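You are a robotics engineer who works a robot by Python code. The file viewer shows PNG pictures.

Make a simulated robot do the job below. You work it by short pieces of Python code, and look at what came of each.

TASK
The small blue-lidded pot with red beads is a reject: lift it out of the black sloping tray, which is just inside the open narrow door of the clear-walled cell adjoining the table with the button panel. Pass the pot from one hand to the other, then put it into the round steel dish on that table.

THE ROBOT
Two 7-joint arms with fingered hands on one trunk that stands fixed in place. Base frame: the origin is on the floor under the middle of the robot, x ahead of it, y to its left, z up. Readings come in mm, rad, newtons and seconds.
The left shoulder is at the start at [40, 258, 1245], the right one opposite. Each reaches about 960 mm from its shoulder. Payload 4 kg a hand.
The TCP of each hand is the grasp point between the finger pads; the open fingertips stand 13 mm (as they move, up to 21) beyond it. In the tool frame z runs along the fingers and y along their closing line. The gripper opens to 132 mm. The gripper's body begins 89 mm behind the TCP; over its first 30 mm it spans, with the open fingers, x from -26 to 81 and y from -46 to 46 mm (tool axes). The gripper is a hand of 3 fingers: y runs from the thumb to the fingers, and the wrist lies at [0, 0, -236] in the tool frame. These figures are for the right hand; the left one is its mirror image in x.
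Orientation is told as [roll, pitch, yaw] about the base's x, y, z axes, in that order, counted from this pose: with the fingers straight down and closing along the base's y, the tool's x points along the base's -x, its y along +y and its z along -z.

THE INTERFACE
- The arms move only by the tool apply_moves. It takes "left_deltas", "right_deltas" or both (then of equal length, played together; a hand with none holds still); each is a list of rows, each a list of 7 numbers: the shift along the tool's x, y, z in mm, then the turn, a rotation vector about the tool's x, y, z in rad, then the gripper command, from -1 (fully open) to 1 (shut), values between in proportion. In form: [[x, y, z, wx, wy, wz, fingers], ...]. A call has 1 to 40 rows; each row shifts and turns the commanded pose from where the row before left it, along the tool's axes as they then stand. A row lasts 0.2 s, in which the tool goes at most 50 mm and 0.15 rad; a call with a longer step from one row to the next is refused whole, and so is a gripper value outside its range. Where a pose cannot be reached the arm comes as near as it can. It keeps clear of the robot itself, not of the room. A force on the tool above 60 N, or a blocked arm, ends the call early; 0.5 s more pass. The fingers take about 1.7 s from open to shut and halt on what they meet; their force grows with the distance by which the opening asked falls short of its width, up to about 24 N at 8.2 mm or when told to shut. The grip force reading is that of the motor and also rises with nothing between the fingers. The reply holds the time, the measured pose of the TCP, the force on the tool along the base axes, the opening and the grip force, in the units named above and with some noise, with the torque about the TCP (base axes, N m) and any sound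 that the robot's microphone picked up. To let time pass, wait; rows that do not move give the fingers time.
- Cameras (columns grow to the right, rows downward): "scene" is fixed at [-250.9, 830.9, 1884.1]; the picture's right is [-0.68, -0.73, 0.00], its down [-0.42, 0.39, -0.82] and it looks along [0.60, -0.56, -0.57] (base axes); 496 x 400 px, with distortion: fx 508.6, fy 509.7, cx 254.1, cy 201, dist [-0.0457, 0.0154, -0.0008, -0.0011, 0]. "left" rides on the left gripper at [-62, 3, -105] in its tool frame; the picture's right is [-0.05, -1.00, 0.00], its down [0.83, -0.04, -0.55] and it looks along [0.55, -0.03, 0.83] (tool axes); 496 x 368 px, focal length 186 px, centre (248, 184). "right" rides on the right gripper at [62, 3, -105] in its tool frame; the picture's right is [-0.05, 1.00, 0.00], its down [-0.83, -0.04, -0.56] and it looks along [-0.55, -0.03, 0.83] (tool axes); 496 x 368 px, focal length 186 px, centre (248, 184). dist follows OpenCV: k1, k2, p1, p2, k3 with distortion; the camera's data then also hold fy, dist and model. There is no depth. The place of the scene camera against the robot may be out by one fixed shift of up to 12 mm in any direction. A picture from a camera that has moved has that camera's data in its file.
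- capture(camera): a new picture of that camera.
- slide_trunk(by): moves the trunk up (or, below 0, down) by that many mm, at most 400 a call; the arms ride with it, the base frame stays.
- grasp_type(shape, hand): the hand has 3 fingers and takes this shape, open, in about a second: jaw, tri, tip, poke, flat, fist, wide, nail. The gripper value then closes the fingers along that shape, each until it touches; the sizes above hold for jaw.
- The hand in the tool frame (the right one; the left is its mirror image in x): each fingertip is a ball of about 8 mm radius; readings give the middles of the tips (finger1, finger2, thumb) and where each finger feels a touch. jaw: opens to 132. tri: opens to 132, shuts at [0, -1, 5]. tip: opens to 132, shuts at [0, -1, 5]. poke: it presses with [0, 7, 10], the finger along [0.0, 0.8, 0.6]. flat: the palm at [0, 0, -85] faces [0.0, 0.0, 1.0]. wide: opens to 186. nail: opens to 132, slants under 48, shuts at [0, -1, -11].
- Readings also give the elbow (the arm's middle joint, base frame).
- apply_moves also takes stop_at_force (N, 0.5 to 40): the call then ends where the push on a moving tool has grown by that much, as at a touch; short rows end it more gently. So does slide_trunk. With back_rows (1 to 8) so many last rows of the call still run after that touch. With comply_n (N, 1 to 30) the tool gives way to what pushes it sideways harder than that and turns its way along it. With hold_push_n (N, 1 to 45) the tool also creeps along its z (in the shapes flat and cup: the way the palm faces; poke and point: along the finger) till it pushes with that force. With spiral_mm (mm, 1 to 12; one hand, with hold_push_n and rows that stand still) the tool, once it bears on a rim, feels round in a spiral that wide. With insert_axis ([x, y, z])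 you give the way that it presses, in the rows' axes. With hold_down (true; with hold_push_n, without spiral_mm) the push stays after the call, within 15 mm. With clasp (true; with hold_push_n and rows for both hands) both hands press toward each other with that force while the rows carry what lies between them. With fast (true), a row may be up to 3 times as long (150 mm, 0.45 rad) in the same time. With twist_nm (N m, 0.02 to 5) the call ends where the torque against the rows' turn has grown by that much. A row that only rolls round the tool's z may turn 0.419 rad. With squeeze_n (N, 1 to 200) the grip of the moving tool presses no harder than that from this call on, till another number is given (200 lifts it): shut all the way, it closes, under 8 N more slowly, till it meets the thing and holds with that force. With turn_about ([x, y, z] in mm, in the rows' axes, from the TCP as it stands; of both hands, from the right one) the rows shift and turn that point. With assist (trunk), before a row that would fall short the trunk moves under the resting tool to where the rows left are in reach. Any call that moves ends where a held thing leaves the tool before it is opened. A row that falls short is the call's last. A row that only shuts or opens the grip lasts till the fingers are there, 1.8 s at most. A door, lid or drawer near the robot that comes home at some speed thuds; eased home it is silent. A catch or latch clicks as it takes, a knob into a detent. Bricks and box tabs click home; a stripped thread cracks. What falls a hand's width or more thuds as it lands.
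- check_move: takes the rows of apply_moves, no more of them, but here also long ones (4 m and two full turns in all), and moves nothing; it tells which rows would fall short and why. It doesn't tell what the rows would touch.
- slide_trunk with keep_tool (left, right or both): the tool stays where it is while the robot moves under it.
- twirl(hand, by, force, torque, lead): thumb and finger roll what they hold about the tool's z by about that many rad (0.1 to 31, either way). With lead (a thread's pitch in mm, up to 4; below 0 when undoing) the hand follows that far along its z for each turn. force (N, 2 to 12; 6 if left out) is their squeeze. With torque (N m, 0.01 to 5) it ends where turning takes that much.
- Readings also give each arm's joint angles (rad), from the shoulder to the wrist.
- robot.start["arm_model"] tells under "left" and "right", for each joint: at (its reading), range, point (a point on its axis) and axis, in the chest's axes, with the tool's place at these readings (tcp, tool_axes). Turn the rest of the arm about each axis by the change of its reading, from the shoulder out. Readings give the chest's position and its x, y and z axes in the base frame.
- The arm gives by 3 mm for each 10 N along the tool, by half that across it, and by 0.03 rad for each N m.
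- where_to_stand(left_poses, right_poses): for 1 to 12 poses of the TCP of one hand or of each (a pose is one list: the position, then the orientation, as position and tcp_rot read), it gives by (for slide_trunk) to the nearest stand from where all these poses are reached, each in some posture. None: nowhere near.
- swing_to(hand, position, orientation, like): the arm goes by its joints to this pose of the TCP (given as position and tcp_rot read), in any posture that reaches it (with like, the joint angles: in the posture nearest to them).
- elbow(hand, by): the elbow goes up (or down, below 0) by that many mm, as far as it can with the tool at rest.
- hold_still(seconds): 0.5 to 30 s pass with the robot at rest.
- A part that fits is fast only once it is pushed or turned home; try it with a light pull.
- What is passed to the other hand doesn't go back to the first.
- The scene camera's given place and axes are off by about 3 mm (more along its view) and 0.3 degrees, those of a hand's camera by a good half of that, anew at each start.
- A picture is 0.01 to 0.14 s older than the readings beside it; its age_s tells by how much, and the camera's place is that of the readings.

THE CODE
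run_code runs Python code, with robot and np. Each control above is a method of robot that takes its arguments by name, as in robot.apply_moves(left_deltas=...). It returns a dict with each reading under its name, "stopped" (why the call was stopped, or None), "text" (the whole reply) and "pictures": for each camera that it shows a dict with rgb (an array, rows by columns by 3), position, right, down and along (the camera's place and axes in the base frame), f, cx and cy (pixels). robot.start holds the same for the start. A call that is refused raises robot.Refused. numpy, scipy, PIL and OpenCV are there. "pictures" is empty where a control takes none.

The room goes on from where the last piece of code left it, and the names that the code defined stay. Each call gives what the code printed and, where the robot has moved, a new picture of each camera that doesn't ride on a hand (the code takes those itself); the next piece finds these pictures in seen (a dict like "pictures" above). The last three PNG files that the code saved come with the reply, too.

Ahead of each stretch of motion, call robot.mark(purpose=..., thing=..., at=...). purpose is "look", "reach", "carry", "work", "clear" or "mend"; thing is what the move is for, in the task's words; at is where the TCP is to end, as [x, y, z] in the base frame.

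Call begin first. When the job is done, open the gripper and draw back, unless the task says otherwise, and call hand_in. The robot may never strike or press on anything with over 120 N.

Request:
begin()

```text
The code runs in /workdir/runs/start0.
t: 0.0
left_position: [449.9, 195.9, 1176.7]
left_tcp_rot: [0.001, 0.002, 0.0]
left_contact_force: [0.2, 0.1, 0.0]
left_ft_torque: [-0.03, -0.03, 0.0]
left_grip_width: 132.1
left_finger_force: 0.0
left_shape: jaw
left_fingertips: [[-12.2, 74.2, 5.0], [12.2, 74.4, 5.3], [0.4, -75.1, 4.6]]
left_joint angles: [1.604, 0.867, -1.012, 2.173, 1.847, -2.011, 2.927]
left_elbow: [281.3, 501.1, 1250.2]
right_position: [528.9, -196.4, 1241.4]
right_tcp_rot: [0.0, 0.002, -0.001]
right_contact_force: [0.0, -0.3, 0.2]
right_ft_torque: [-0.01, -0.03, 0.01]
right_grip_width: 132.1
right_finger_force: 0.0
right_shape: jaw
right_fingertips: [[11.4, 73.9, 5.3], [-12.1, 74.0, 5.4], [0.2, -74.8, 3.9]]
right_joint angles: [2.023, 0.726, -1.487, 1.429, -1.337, 1.922, 2.328]
right_elbow: [296.0, -459.4, 1344.6]
trunk travel left (down, up): [-275.0, 187.0]
chest position: [5.0, 1.0, 1248.5]
chest axes: [[0.9955, 0.0, -0.0944], [0.0, 1.0, 0.0], [0.0944, 0.0, 0.9955]]
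at 0 s; pictures: scene
```

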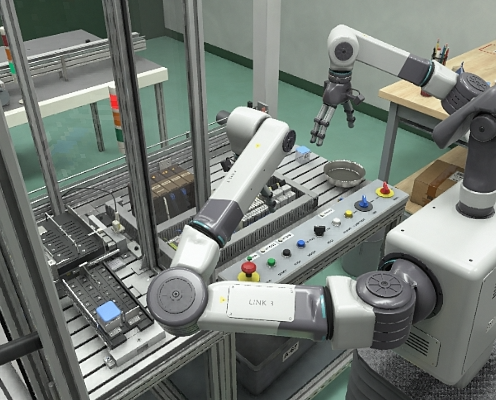

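```python
from PIL import Image
import numpy as np, cv2
print(robot.start.keys())
print({k:(v if k!='rgb' else v.shape) for k,v in robot.start['pictures']['scene'].items()})
print(robot.start['arm_model'])
def save(p,name,s=2,crop=None):
    im=Image.fromarray(np.asarray(p['rgb']).astype(np.uint8))
    if crop: im=im.crop(crop)
    im=im.resize((int(im.width*s),int(im.height*s)),Image.LANCZOS); im.save(name)
P0={}
for c in ['scene','left','right']:
    r=robot.capture(camera=c)
    P0[c]=r['pictures'][c]
    print(c,{k:v for k,v in P0[c].items() if k!='rgb'})
    save(P0[c],c+'.png',2.5)
```

```text
dict_keys(['stopped', 'text', 't', 'left_position', 'left_tcp_rot', 'left_contact_force', 'left_ft_torque', 'left_grip_width', 'left_finger_force', 'left_shape', 'left_fingertips', 'left_joint angles', 'left_elbow', 'right_position', 'right_tcp_rot', 'right_contact_force', 'right_ft_torque', 'right_grip_width', 'right_finger_force', 'right_shape', 'right_fingertips', 'right_joint angles', 'right_elbow', 'trunk travel left (down, up)', 'chest position', 'chest axes', 'pictures', 'arm_model'])
{'position': array([-250.9,  830.9, 1884.1]), 'right': array([-0.6786, -0.7345,  0.    ]), 'down': array([-0.4199,  0.3879, -0.8205]), 'along': array([ 0.6026, -0.5568, -0.5717]), 'f': 508.6, 'cx': 254.1, 'cy': 201.0, 'fy': 509.7, 'dist': array([-0.0457,  0.0154, -0.0008, -0.0011,  0.    ]), 'model': 'radial', 'age_s': 0.026, 'rgb': (400, 496, 3)}
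{'left': {'at': [1.60448, 0.86813, -1.01299, 2.17328, 1.84586, -2.00992, 2.92709], 'range': [[-1.15192, 2.96706], [-0.40143, 2.56563], [-2.56563, 2.56563], [0.03491, 2.51327], [-2.86234, 2.86234], [-2.00713, 2.00713], [-3.00197, 3.00197]], 'point': [[35.2, 184.6, 0.6], [35.2, 258.1, 0.6], [101.0, 335.9, 3.1], [274.3, 500.0, 26.2], [320.3, 404.7, 89.4], [421.8, 194.7, 207.5], [427.1, 194.6, 152.8]], 'axis': [[0.0, -1.0, 0.0], [-0.0374, 0.0, 0.9993], [-0.6458, -0.7631, -0.0242], [0.4354, -0.342, -0.8327], [-0.1508, 0.8842, -0.442], [-0.9724, -0.2131, -0.0947], [-0.0969, 0.0001, 0.9953]], 'slides': [False, False, False, False, False, False, False], 'tcp': [444.7, 194.6, -27.7], 'tool_axes': [[-0.9953, -0.0003, -0.0969], [-0.0003, 1.0, -0.0002], [0.0969, -0.0001, -0.9953]]}, 'right': {'at': [2.02336, 0.72571, -1.48789, 1.42995, -1.33727, 1.92178, 2.32897], 'range': [[-1.15192, 2.96706], [-0.40143, 2.56563], [-2.56563, 2.56563], [0.03491, 2.51327], [-2.86234, 2.86234], [-2.00713, 2.00713], [-3.00197, 3.00197]], 'point': [[35.2, -184.7, 0.6], [35.2, -258.2, 0.6], [103.7, -325.9, 34.2], [280.9, -460.1, 124.0], [376.3, -407.3, 181.4], [495.3, -196.6, 280.5], [500.7, -196.6, 225.8]], 'axis': [[0.0, -1.0, 0.0], [0.4406, 0.0, -0.8977], [0.6716, -0.6636, 0.3296], [-0.4885, -0.0621, 0.8704], [0.6459, 0.6449, 0.4085], [-0.6838, 0.7267, -0.0661], [0.0967, 0.0004, -0.9953]], 'slides': [False, False, False, False, False, False, False], 'tcp': [518.2, -196.5, 45.3], 'tool_axes': [[-0.9953, 0.0008, -0.0967], [0.0007, 1.0, 0.0005], [0.0967, 0.0004, -0.9953]]}}
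scene {'position': array([-250.9,  830.9, 1884.1]), 'right': array([-0.6786, -0.7345,  0.    ]), 'down': array([-0.4199,  0.3879, -0.8205]), 'along': array([ 0.6026, -0.5568, -0.5717]), 'f': 508.6, 'cx': 254.1, 'cy': 201.0, 'fy': 509.7, 'dist': array([-0.0457,  0.0154, -0.0008, -0.0011,  0.    ]), 'model': 'radial', 'age_s': 0.026}
left {'position': array([ 512.6,  197.8, 1281.9]), 'right': array([ 0.0515, -0.9986,  0.0014]), 'down': array([-0.8301, -0.0421,  0.5559]), 'along': array([-0.5551, -0.0297, -0.8312]), 'f': 185.8, 'cx': 248.0, 'cy': 184.0, 'age_s': 0.025}
right {'position': array([ 467.9, -193.5, 1346.1]), 'right': array([5.190e-02, 9.986e-01, 8.000e-04]), 'down': array([ 0.8313, -0.0437,  0.5541]), 'along': array([ 0.5535, -0.0281, -0.8324]), 'f': 185.8, 'cx': 248.0, 'cy': 184.0, 'age_s': 0.046}
at 0 s; pictures: scene.png, left.png, right.png
```

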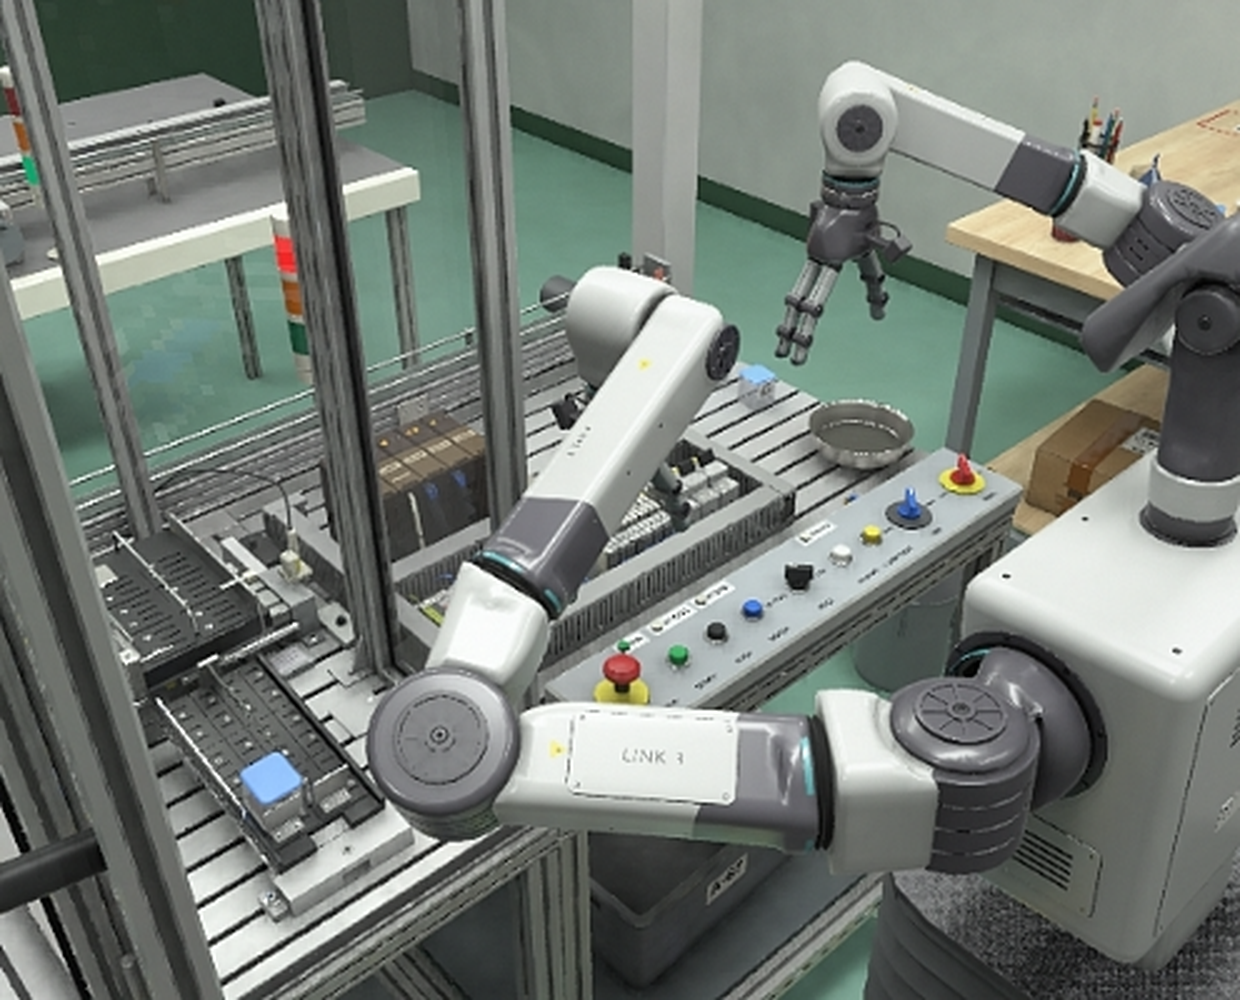

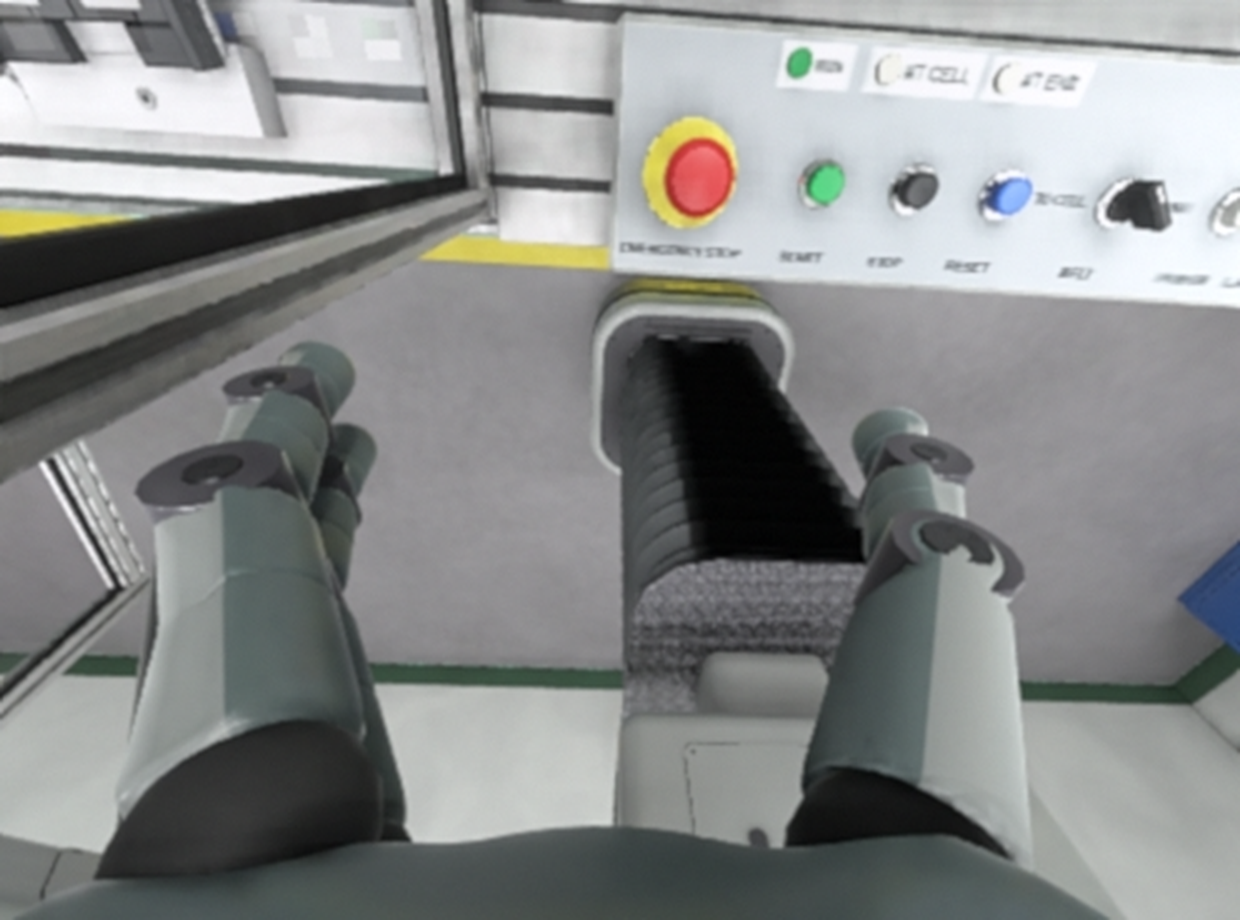

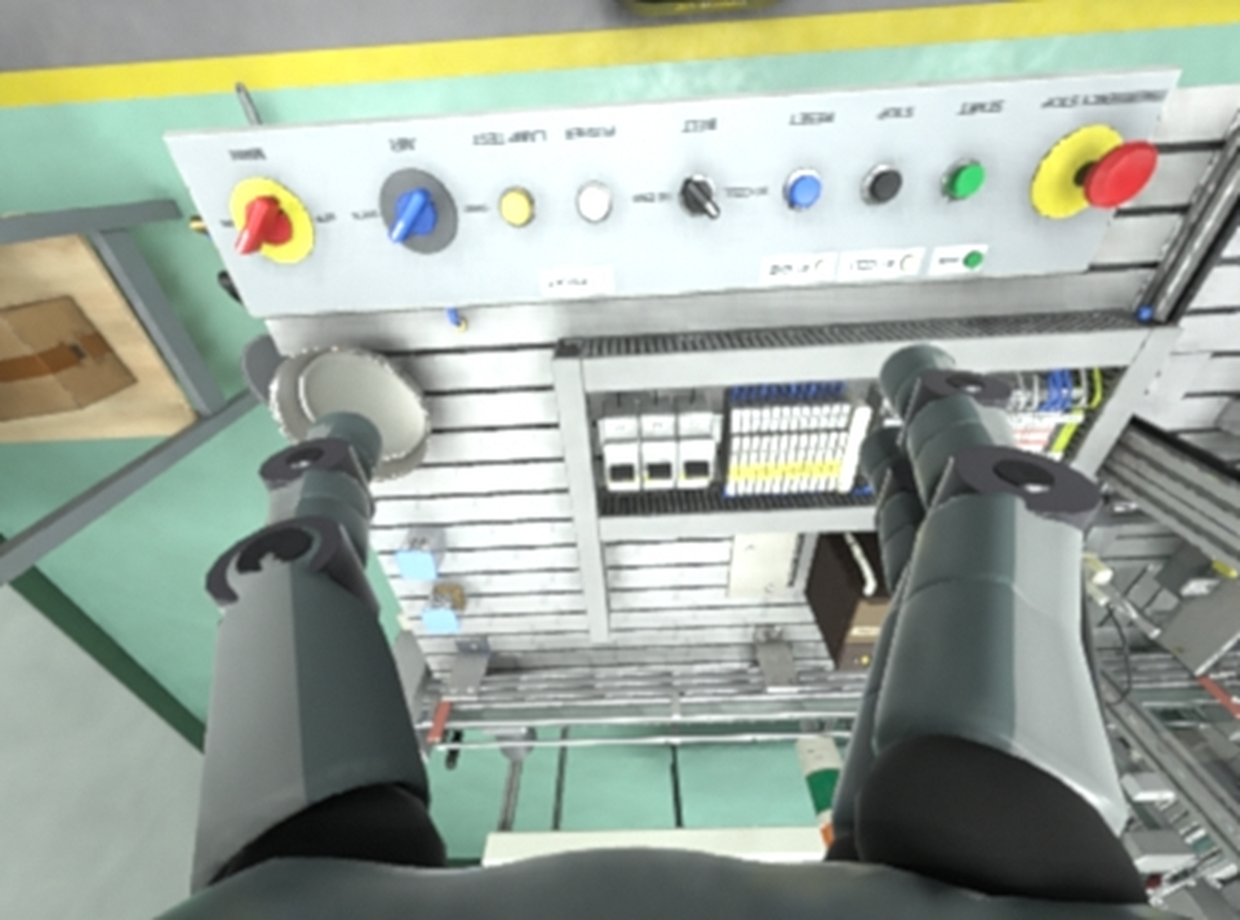

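```python
# average several frames to lower the grain
def cap(c,n=1):
    ps=[robot.capture(camera=c)['pictures'][c] for _ in range(n)]
    p=dict(ps[-1]); p['rgb']=np.mean([q['rgb'].astype(float) for q in ps],0)
    return p
S0=cap('scene',6); L0=cap('left',4); R0=cap('right',4)
def zoom(p,name,box,s,grid=10):
    from PIL import ImageDraw
    im=Image.fromarray(np.clip(np.asarray(p['rgb']),0,255).astype(np.uint8)).crop(box)
    im=im.resize((int(im.width*s),int(im.height*s)),Image.BICUBIC)
    d=ImageDraw.Draw(im)
    if grid:
        for u in range((box[0]//grid+1)*grid,box[2],grid):
            x=(u-box[0]+0.5)*s; d.line([(x,0),(x,8)],fill=(255,255,0)); d.text((x+2,8),str(u),fill=(255,0,255))
        for v in range((box[1]//grid+1)*grid,box[3],grid):
            y=(v-box[1]+0.5)*s; d.line([(0,y),(8,y)],fill=(255,255,0)); d.text((10,y-5),str(v),fill=(255,0,255))
    im.save(name)
zoom(S0,'a.png',(0,180,200,400),5)
zoom(S0,'b.png',(75,280,150,365),12,5)
zoom(S0,'c.png',(280,125,410,225),9)
```

```text
at 0 s; pictures: a.png, b.png, c.png
```

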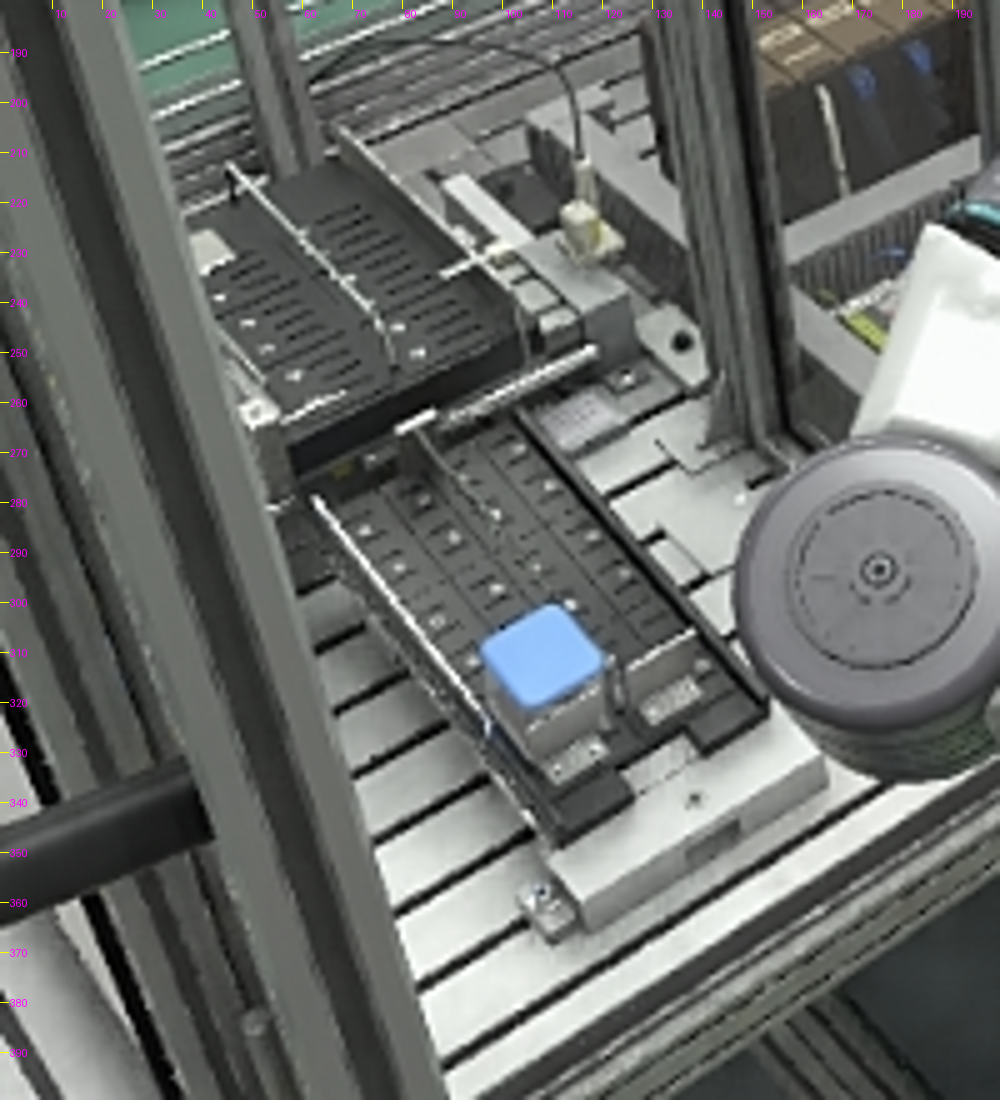

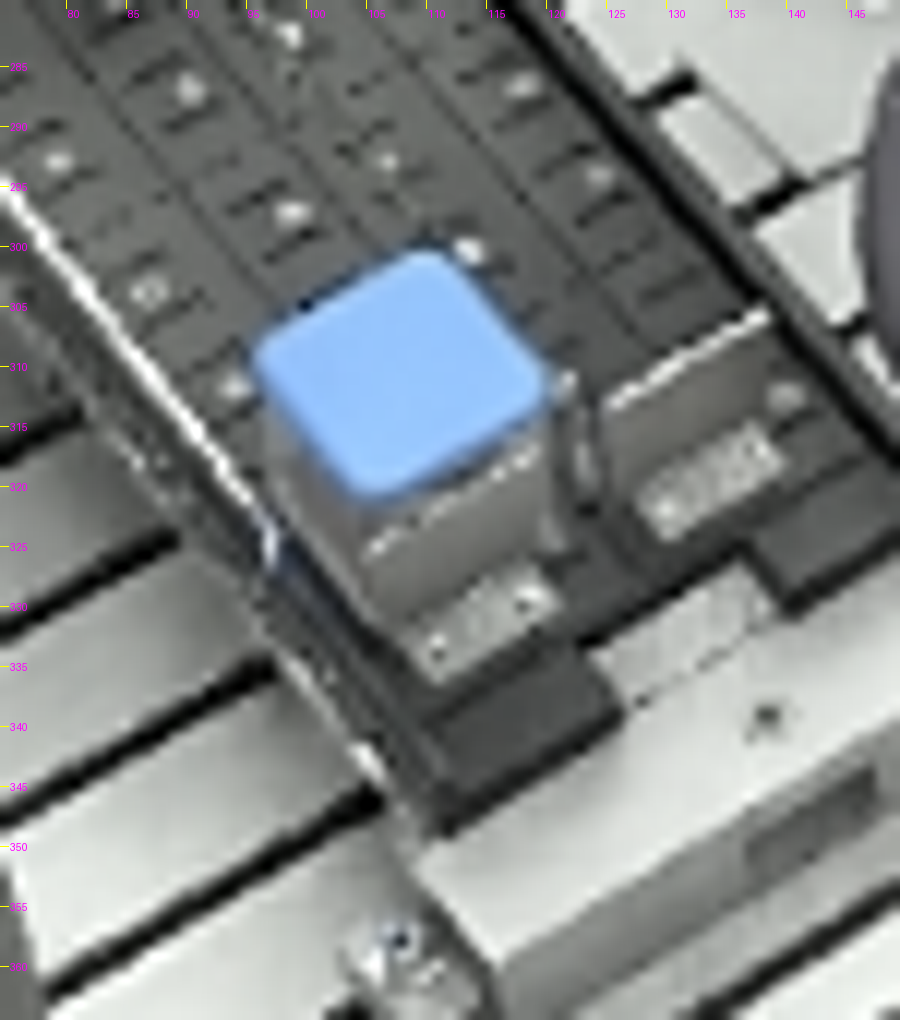

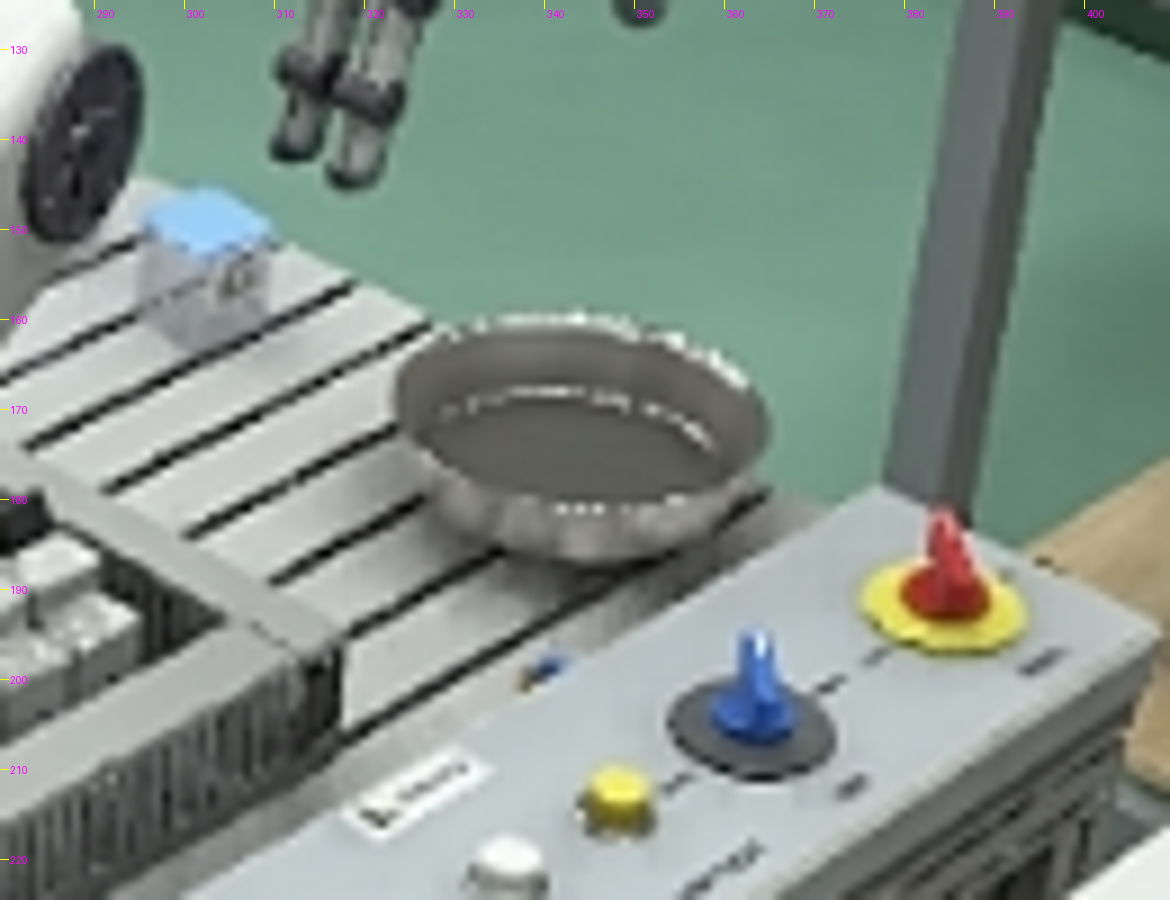

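```python
zoom(L0,'a.png',(0,0,260,200),4.5)
zoom(R0,'b.png',(60,40,260,270),5)
zoom(R0,'c.png',(330,0,496,368),3.2)
```

```text
at 0 s; pictures: a.png, b.png, c.png
```

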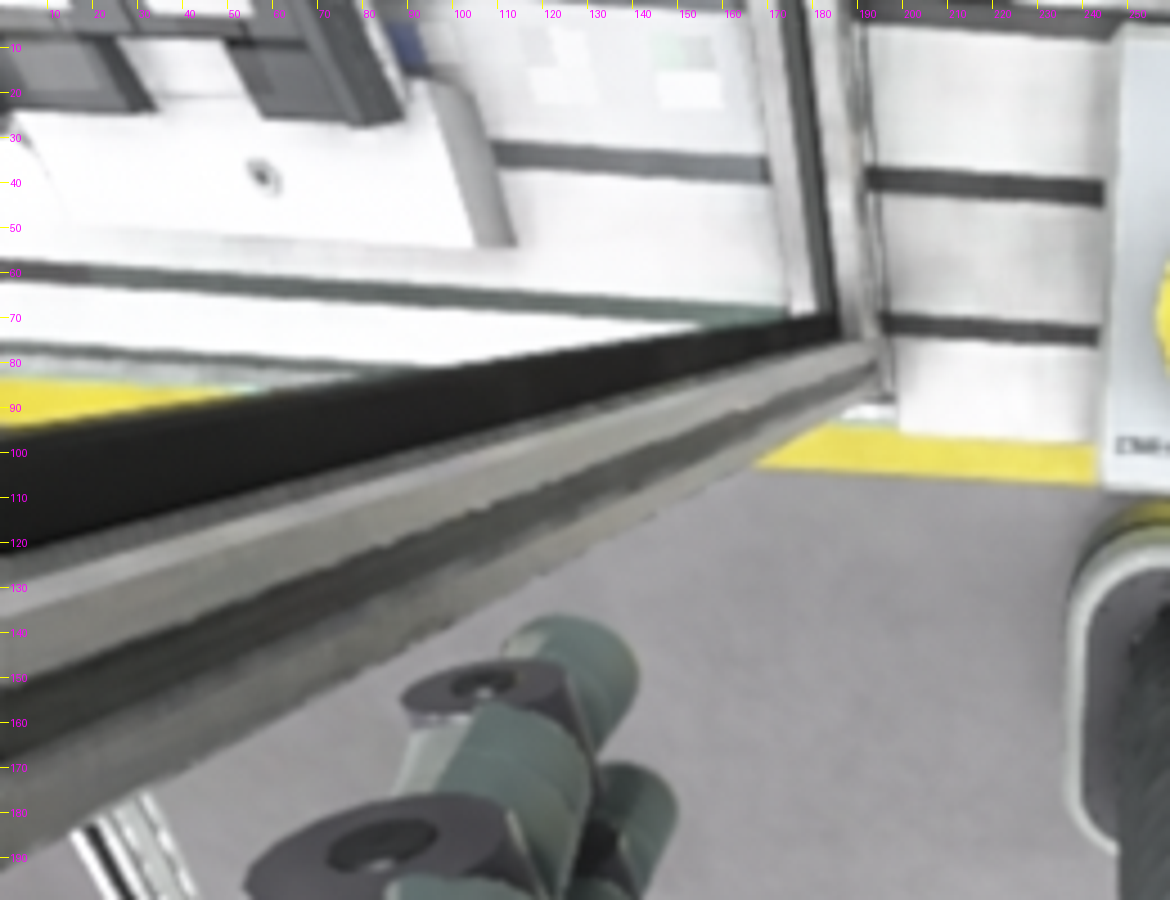

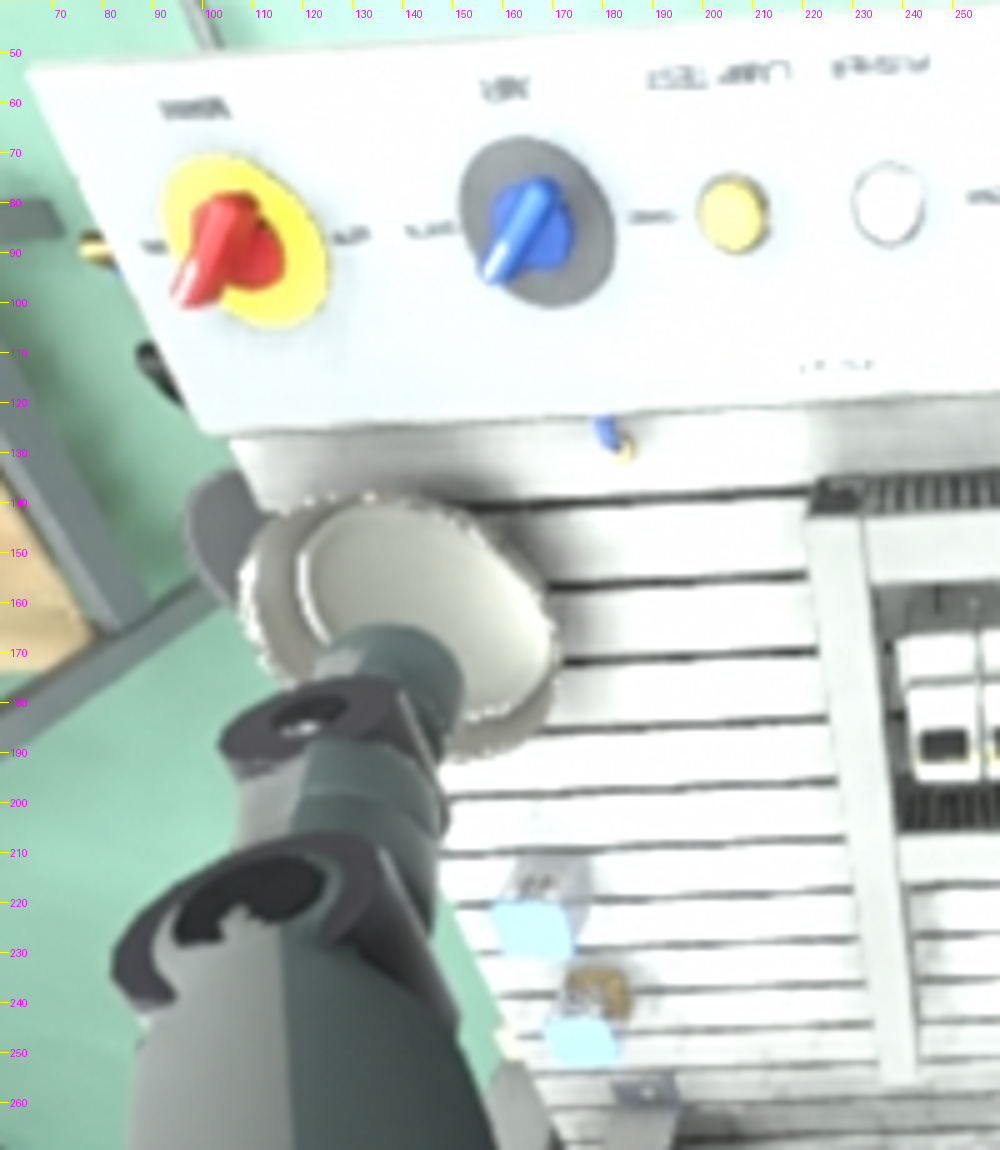

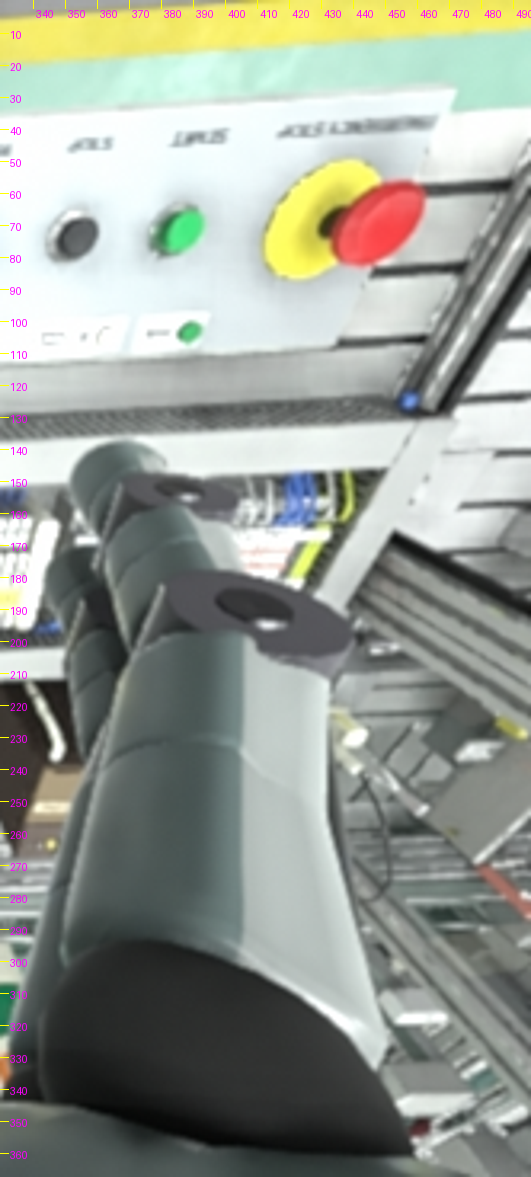

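```python
zoom(S0,'a.png',(0,0,260,400),3.2,20)
zoom(S0,'b.png',(200,160,420,320),5.5)
zoom(S0,'c.png',(100,220,300,400),5.5)
```

```text
at 0 s; pictures: a.png, b.png, c.png
```

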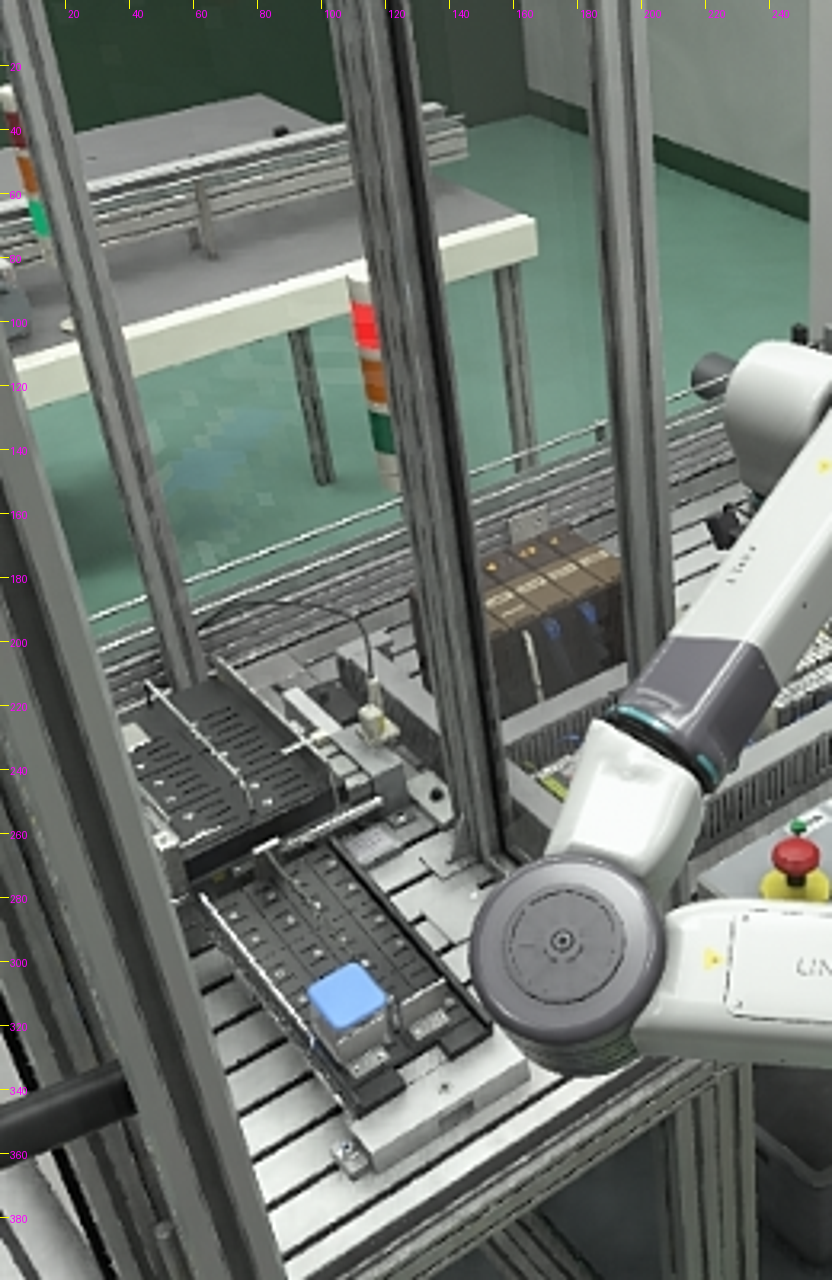

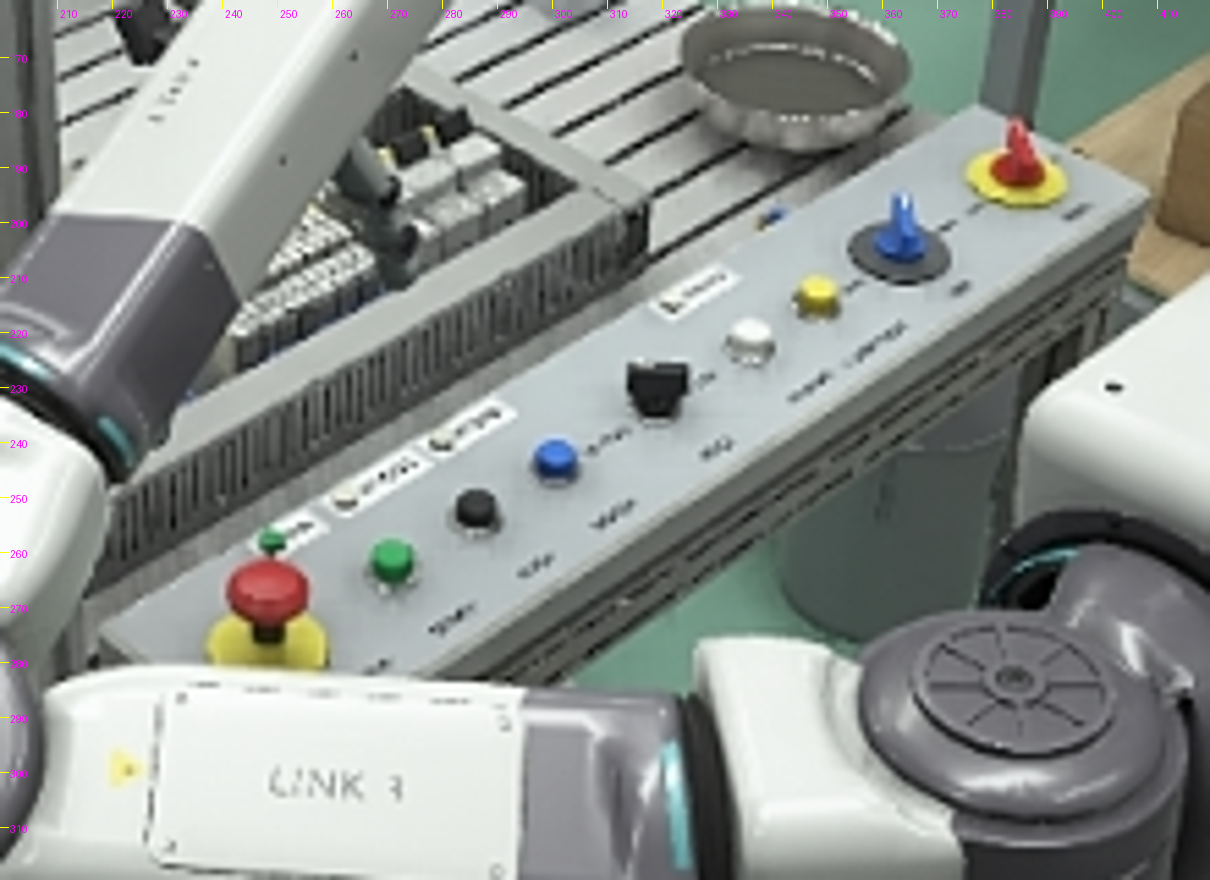

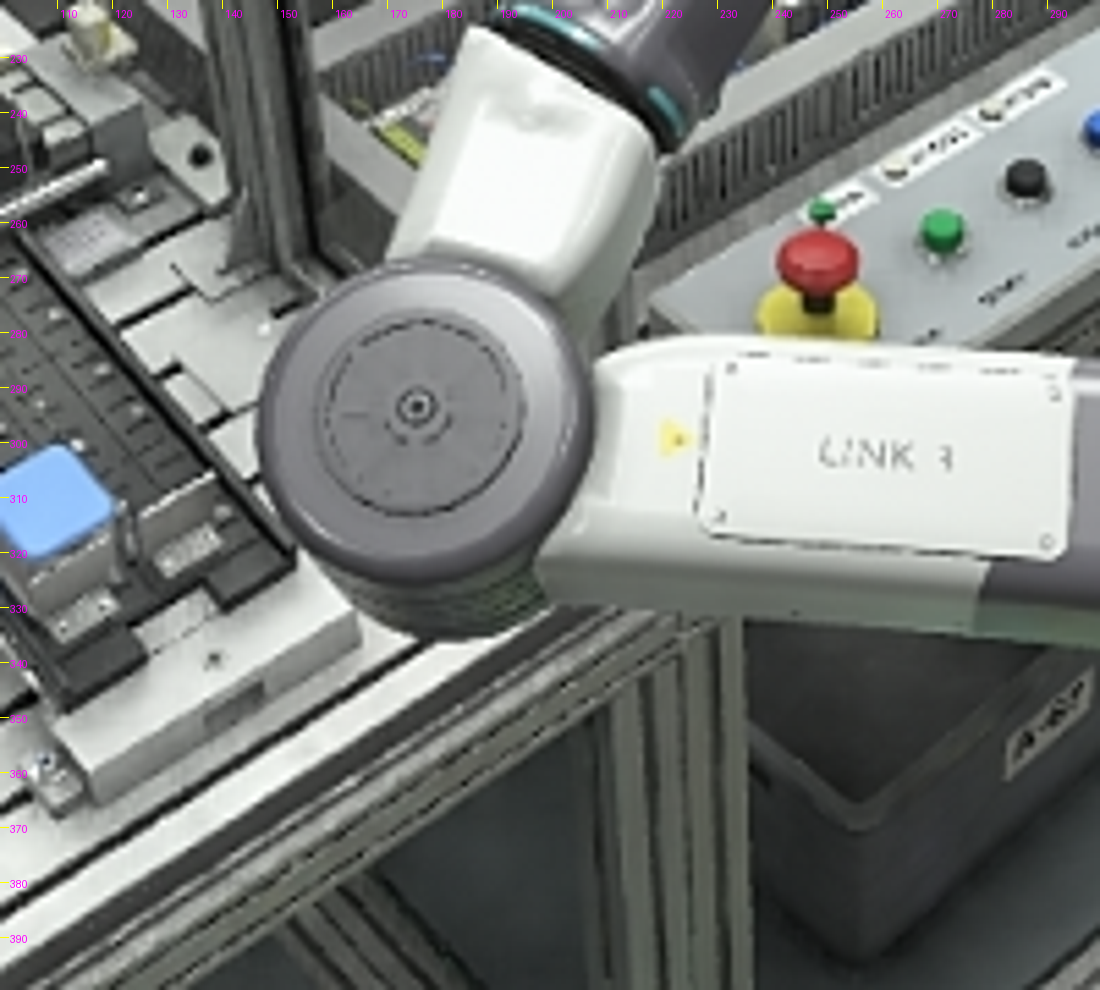

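```python
def ray(p,u,v):
    fx=p['f']; fy=p.get('fy',fx)
    if 'dist' in p:
        K=np.array([[fx,0,p['cx']],[0,fy,p['cy']],[0,0,1]])
        x,y=cv2.undistortPoints(np.array([[[u,v]]],float),K,np.array(p['dist']))[0,0]
    else: x,y=(u-p['cx'])/fx,(v-p['cy'])/fy
    d=x*np.array(p['right'])+y*np.array(p['down'])+np.array(p['along'])
    return np.array(p['position'],float),d/np.linalg.norm(d)
def proj(p,X):
    X=np.atleast_2d(np.array(X,float))-p['position']
    c=np.stack([X@p['right'],X@p['down'],X@p['along']],1)
    fx=p['f']; fy=p.get('fy',fx)
    x=c[:,0]/c[:,2]; y=c[:,1]/c[:,2]
    if 'dist' in p:
        k1,k2,p1,p2,k3=p['dist']; r2=x*x+y*y; s=1+k1*r2+k2*r2*r2+k3*r2**3
        x,y=x*s+2*p1*x*y+p2*(r2+2*x*x), y*s+p1*(r2+2*y*y)+2*p2*x*y
    return np.stack([x*fx+p['cx'],y*fy+p['cy']],1)
def tri(*obs):
    A=np.zeros((3,3));b=np.zeros(3);rs=[]
    for p,u,v in obs:
        o,d=ray(p,u,v);M=np.eye(3)-np.outer(d,d);A+=M;b+=M@o;rs.append((o,M))
    X=np.linalg.solve(A,b)
    return X.round(1),[round(float(np.linalg.norm(M@(X-o))),1) for o,M in rs]
def onp(p,u,v,val,ax=2):
    o,d=ray(p,u,v); return (o+d*(val-o[ax])/d[ax]).round(1)
np.set_printoptions(suppress=True,precision=3,linewidth=160)
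print('green',tri((S0,270.8,260.3),(L0,330,73.2),(R0,386,71.2)))
print('green LR',tri((L0,330,73.2),(R0,386,71.2)))
print('blue',tri((S0,300.5,242),(L0,405.3,77.3),(R0,322,75.5)))
print('blue LR',tri((L0,405.3,77.3),(R0,322,75.5)))
print('estop',tri((S0,248.3,265.5),(L0,280,70.8),(R0,448,69.5)))
print('yellow',tri((S0,348.3,212),(R0,205.5,82.5)))
print('screw',tri((S0,138.3,339.2),(L0,57.5,38.5)))
print('tray corner',tri((S0,153,322),(L0,88.5,27)))
print('tray notch',tri((S0,140.5,330),(L0,57.5,26)),tri((S0,126.3,338.5),(L0,34,24)))
print('plate corner',tri((S0,165,336),(L0,114,54.5)),tri((S0,164,331),(L0,105,54)))
print('panel corner',tri((S0,377.5,178.5),(R0,100,126.5)),tri((S0,408.5,194),(R0,64.5,53)))
print('pot2 lid',tri((S0,302.3,149),(R0,166.3,225.3)))
print('dish',tri((S0,344,170.5),(R0,139,165)))
print('ferrule',tri((S0,338,200.3),(R0,184,129)))
```

```text
green (array([501.3,  67.4, 936.3]), [3.6, 1.9, 2.9])
green LR (array([500. ,  65.7, 936.7]), [1.5, 1.5])
blue (array([501.4, -53.3, 937.3]), [3.6, 3.3, 2.2])
blue LR (array([500.7, -54.9, 940.3]), [1.6, 1.6])
estop (array([501.5, 152.6, 968.8]), [3.0, 1.9, 2.4])
yellow (array([ 502. , -276.6,  932.3]), [2.8, 2.8])
screw (array([525.1, 488.9, 923.4]), [0.8, 0.8])
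tray corner (array([541.9, 434.2, 927.7]), [2.0, 2.0])
tray notch (array([538.9, 473.3, 932.8]), [0.1, 0.1]) (array([540.9, 510.6, 928.8]), [1.6, 1.6])
plate corner (array([509.3, 425.4, 898. ]), [1.4, 1.4]) (array([508.9, 427. , 918.3]), [0.6, 0.6])
panel corner (array([ 580.6, -545.7,  906.8]), [2.2, 2.2]) (array([ 441.1, -533. ,  917. ]), [4.9, 4.9])
pot2 lid (array([ 888.1, -474. ,  928.5]), [0.6, 0.6])
dish (array([ 682.1, -483. ,  919.4]), [5.0, 5.0])
ferrule (array([ 604.2, -357. ,  887. ]), [3.5, 3.5])
at 0 s; pictures: none, as the robot has not moved
```

```python
from PIL import ImageDraw
def ortho(p,z,xr,yr,s=1.0,zf=None):
    xs=np.arange(xr[1],xr[0],-1/s); ys=np.arange(yr[1],yr[0],-1/s)
    Y,X=np.meshgrid(ys,xs)
    Z=np.full(X.size,z,float) if zf is None else zf(X.ravel(),Y.ravel())
    uv=proj(p,np.stack([X.ravel(),Y.ravel(),Z],1)).astype(np.float32)
    im=cv2.remap(np.asarray(p['rgb']).astype(np.float32),uv[:,0].reshape(X.shape),uv[:,1].reshape(X.shape),cv2.INTER_CUBIC)
    im=Image.fromarray(np.clip(im,0,255).astype(np.uint8)); d=ImageDraw.Draw(im)
    g=50 if s<3 else 10
    for x in range(int(np.ceil(xr[0]/g))*g,int(xr[1]),g):
        r=(xr[1]-x)*s; d.line([(0,r),(12,r)],fill=(255,0,0)); d.text((14,r-5),str(x),fill=(255,0,255))
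    for y in range(int(np.ceil(yr[0]/g))*g,int(yr[1]),g):
        c=(yr[1]-y)*s; d.line([(c,0),(c,12)],fill=(255,0,0)); d.text((c+2,12),str(y),fill=(255,0,255))
    return im
def hcat(ims):
    W=sum(i.width for i in ims);H=max(i.height for i in ims);o=Image.new('RGB',(W,H));x=0
    for i in ims:o.paste(i,(x,0));x+=i.width
    return o
hcat([ortho(S0,885,(400,900),(200,750),1.4),ortho(L0,885,(400,900),(200,750),1.4)]).save('a.png')
hcat([ortho(S0,885,(400,1050),(-620,-200),1.4),ortho(R0,885,(400,1050),(-620,-200),1.4)]).save('b.png')
```

```text
at 0 s; pictures: a.png, b.png
```

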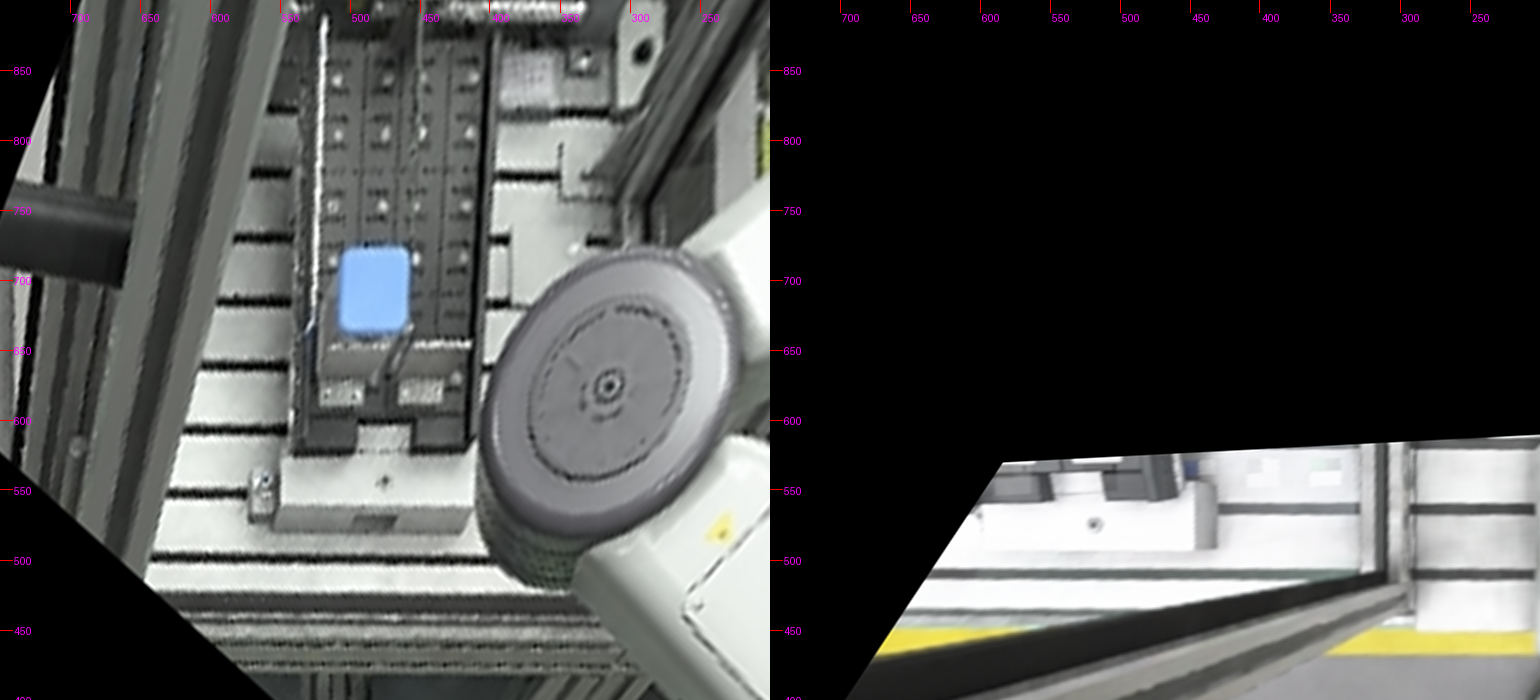

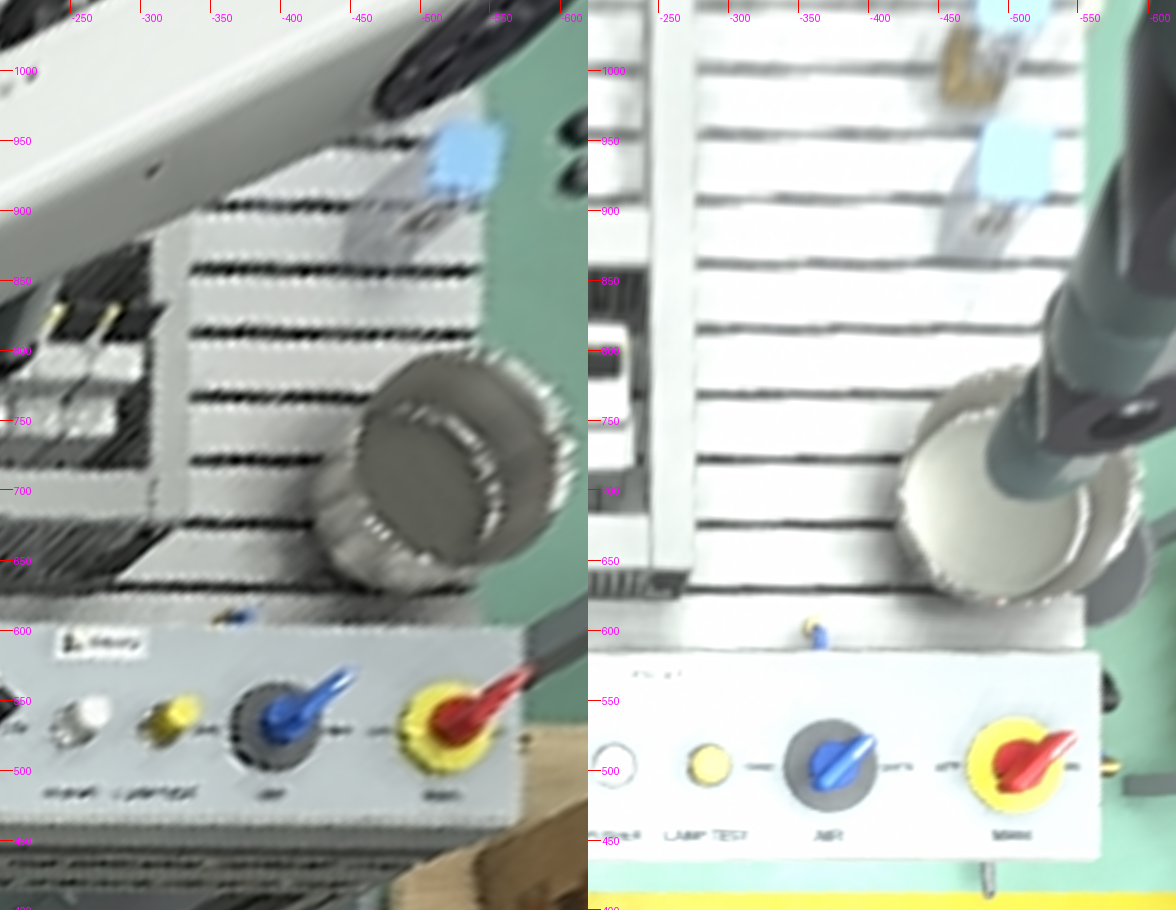

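```python
zoom(L0,'a.png',(0,150,120,320),6)
S0g=dict(S0); S0g['rgb']=255*(S0['rgb']/255)**0.7
zoom(S0g,'b.png',(0,100,110,400),4.2)
zoom(S0g,'c.png',(50,245,170,370),9,5)
for nm,uv in dict(postR1=(195,200),postR0=(185,0),postR0b=(202,0),postR1b=(209,195)).items():
    print(nm,onp(S0,*uv,465,0),onp(S0,*uv,495,0))
for uv in [(0,150),(85,400),(88,398),(0,103),(75,400),(40,340),(0,355)]:
    print(uv,onp(S0,*uv,465,0),onp(S0,*uv,495,0))
```

```text
postR1 [ 465.   335.5 1285.9] [ 495.   314.7 1260.9]
postR0 [ 465.   323.9 1679.7] [ 495.   302.6 1671.1]
postR0b [ 465.   289.  1674.1] [ 495.   266.3 1665.3]
postR1b [ 465.   298.9 1281.5] [ 495.   276.6 1256.2]
(0, 150) [ 465.   667.3 1529.5] [ 495.   660.5 1514.6]
(85, 400) [465.  662.  919.3] [495.  654.9 878.8]
(88, 398) [465.  654.8 919.4] [495.  647.5 879. ]
(0, 103) [ 465.   648.6 1596.5] [ 495.   640.9 1584.4]
(75, 400) [465.  680.9 938.3] [495.  674.7 898.7]
(40, 340) [ 465.   703.8 1147.2] [ 495.   698.4 1116.4]
(0, 355) [ 465.   772.9 1163. ] [ 495.   770.5 1132.8]
at 0 s; pictures: a.png, b.png, c.png
```

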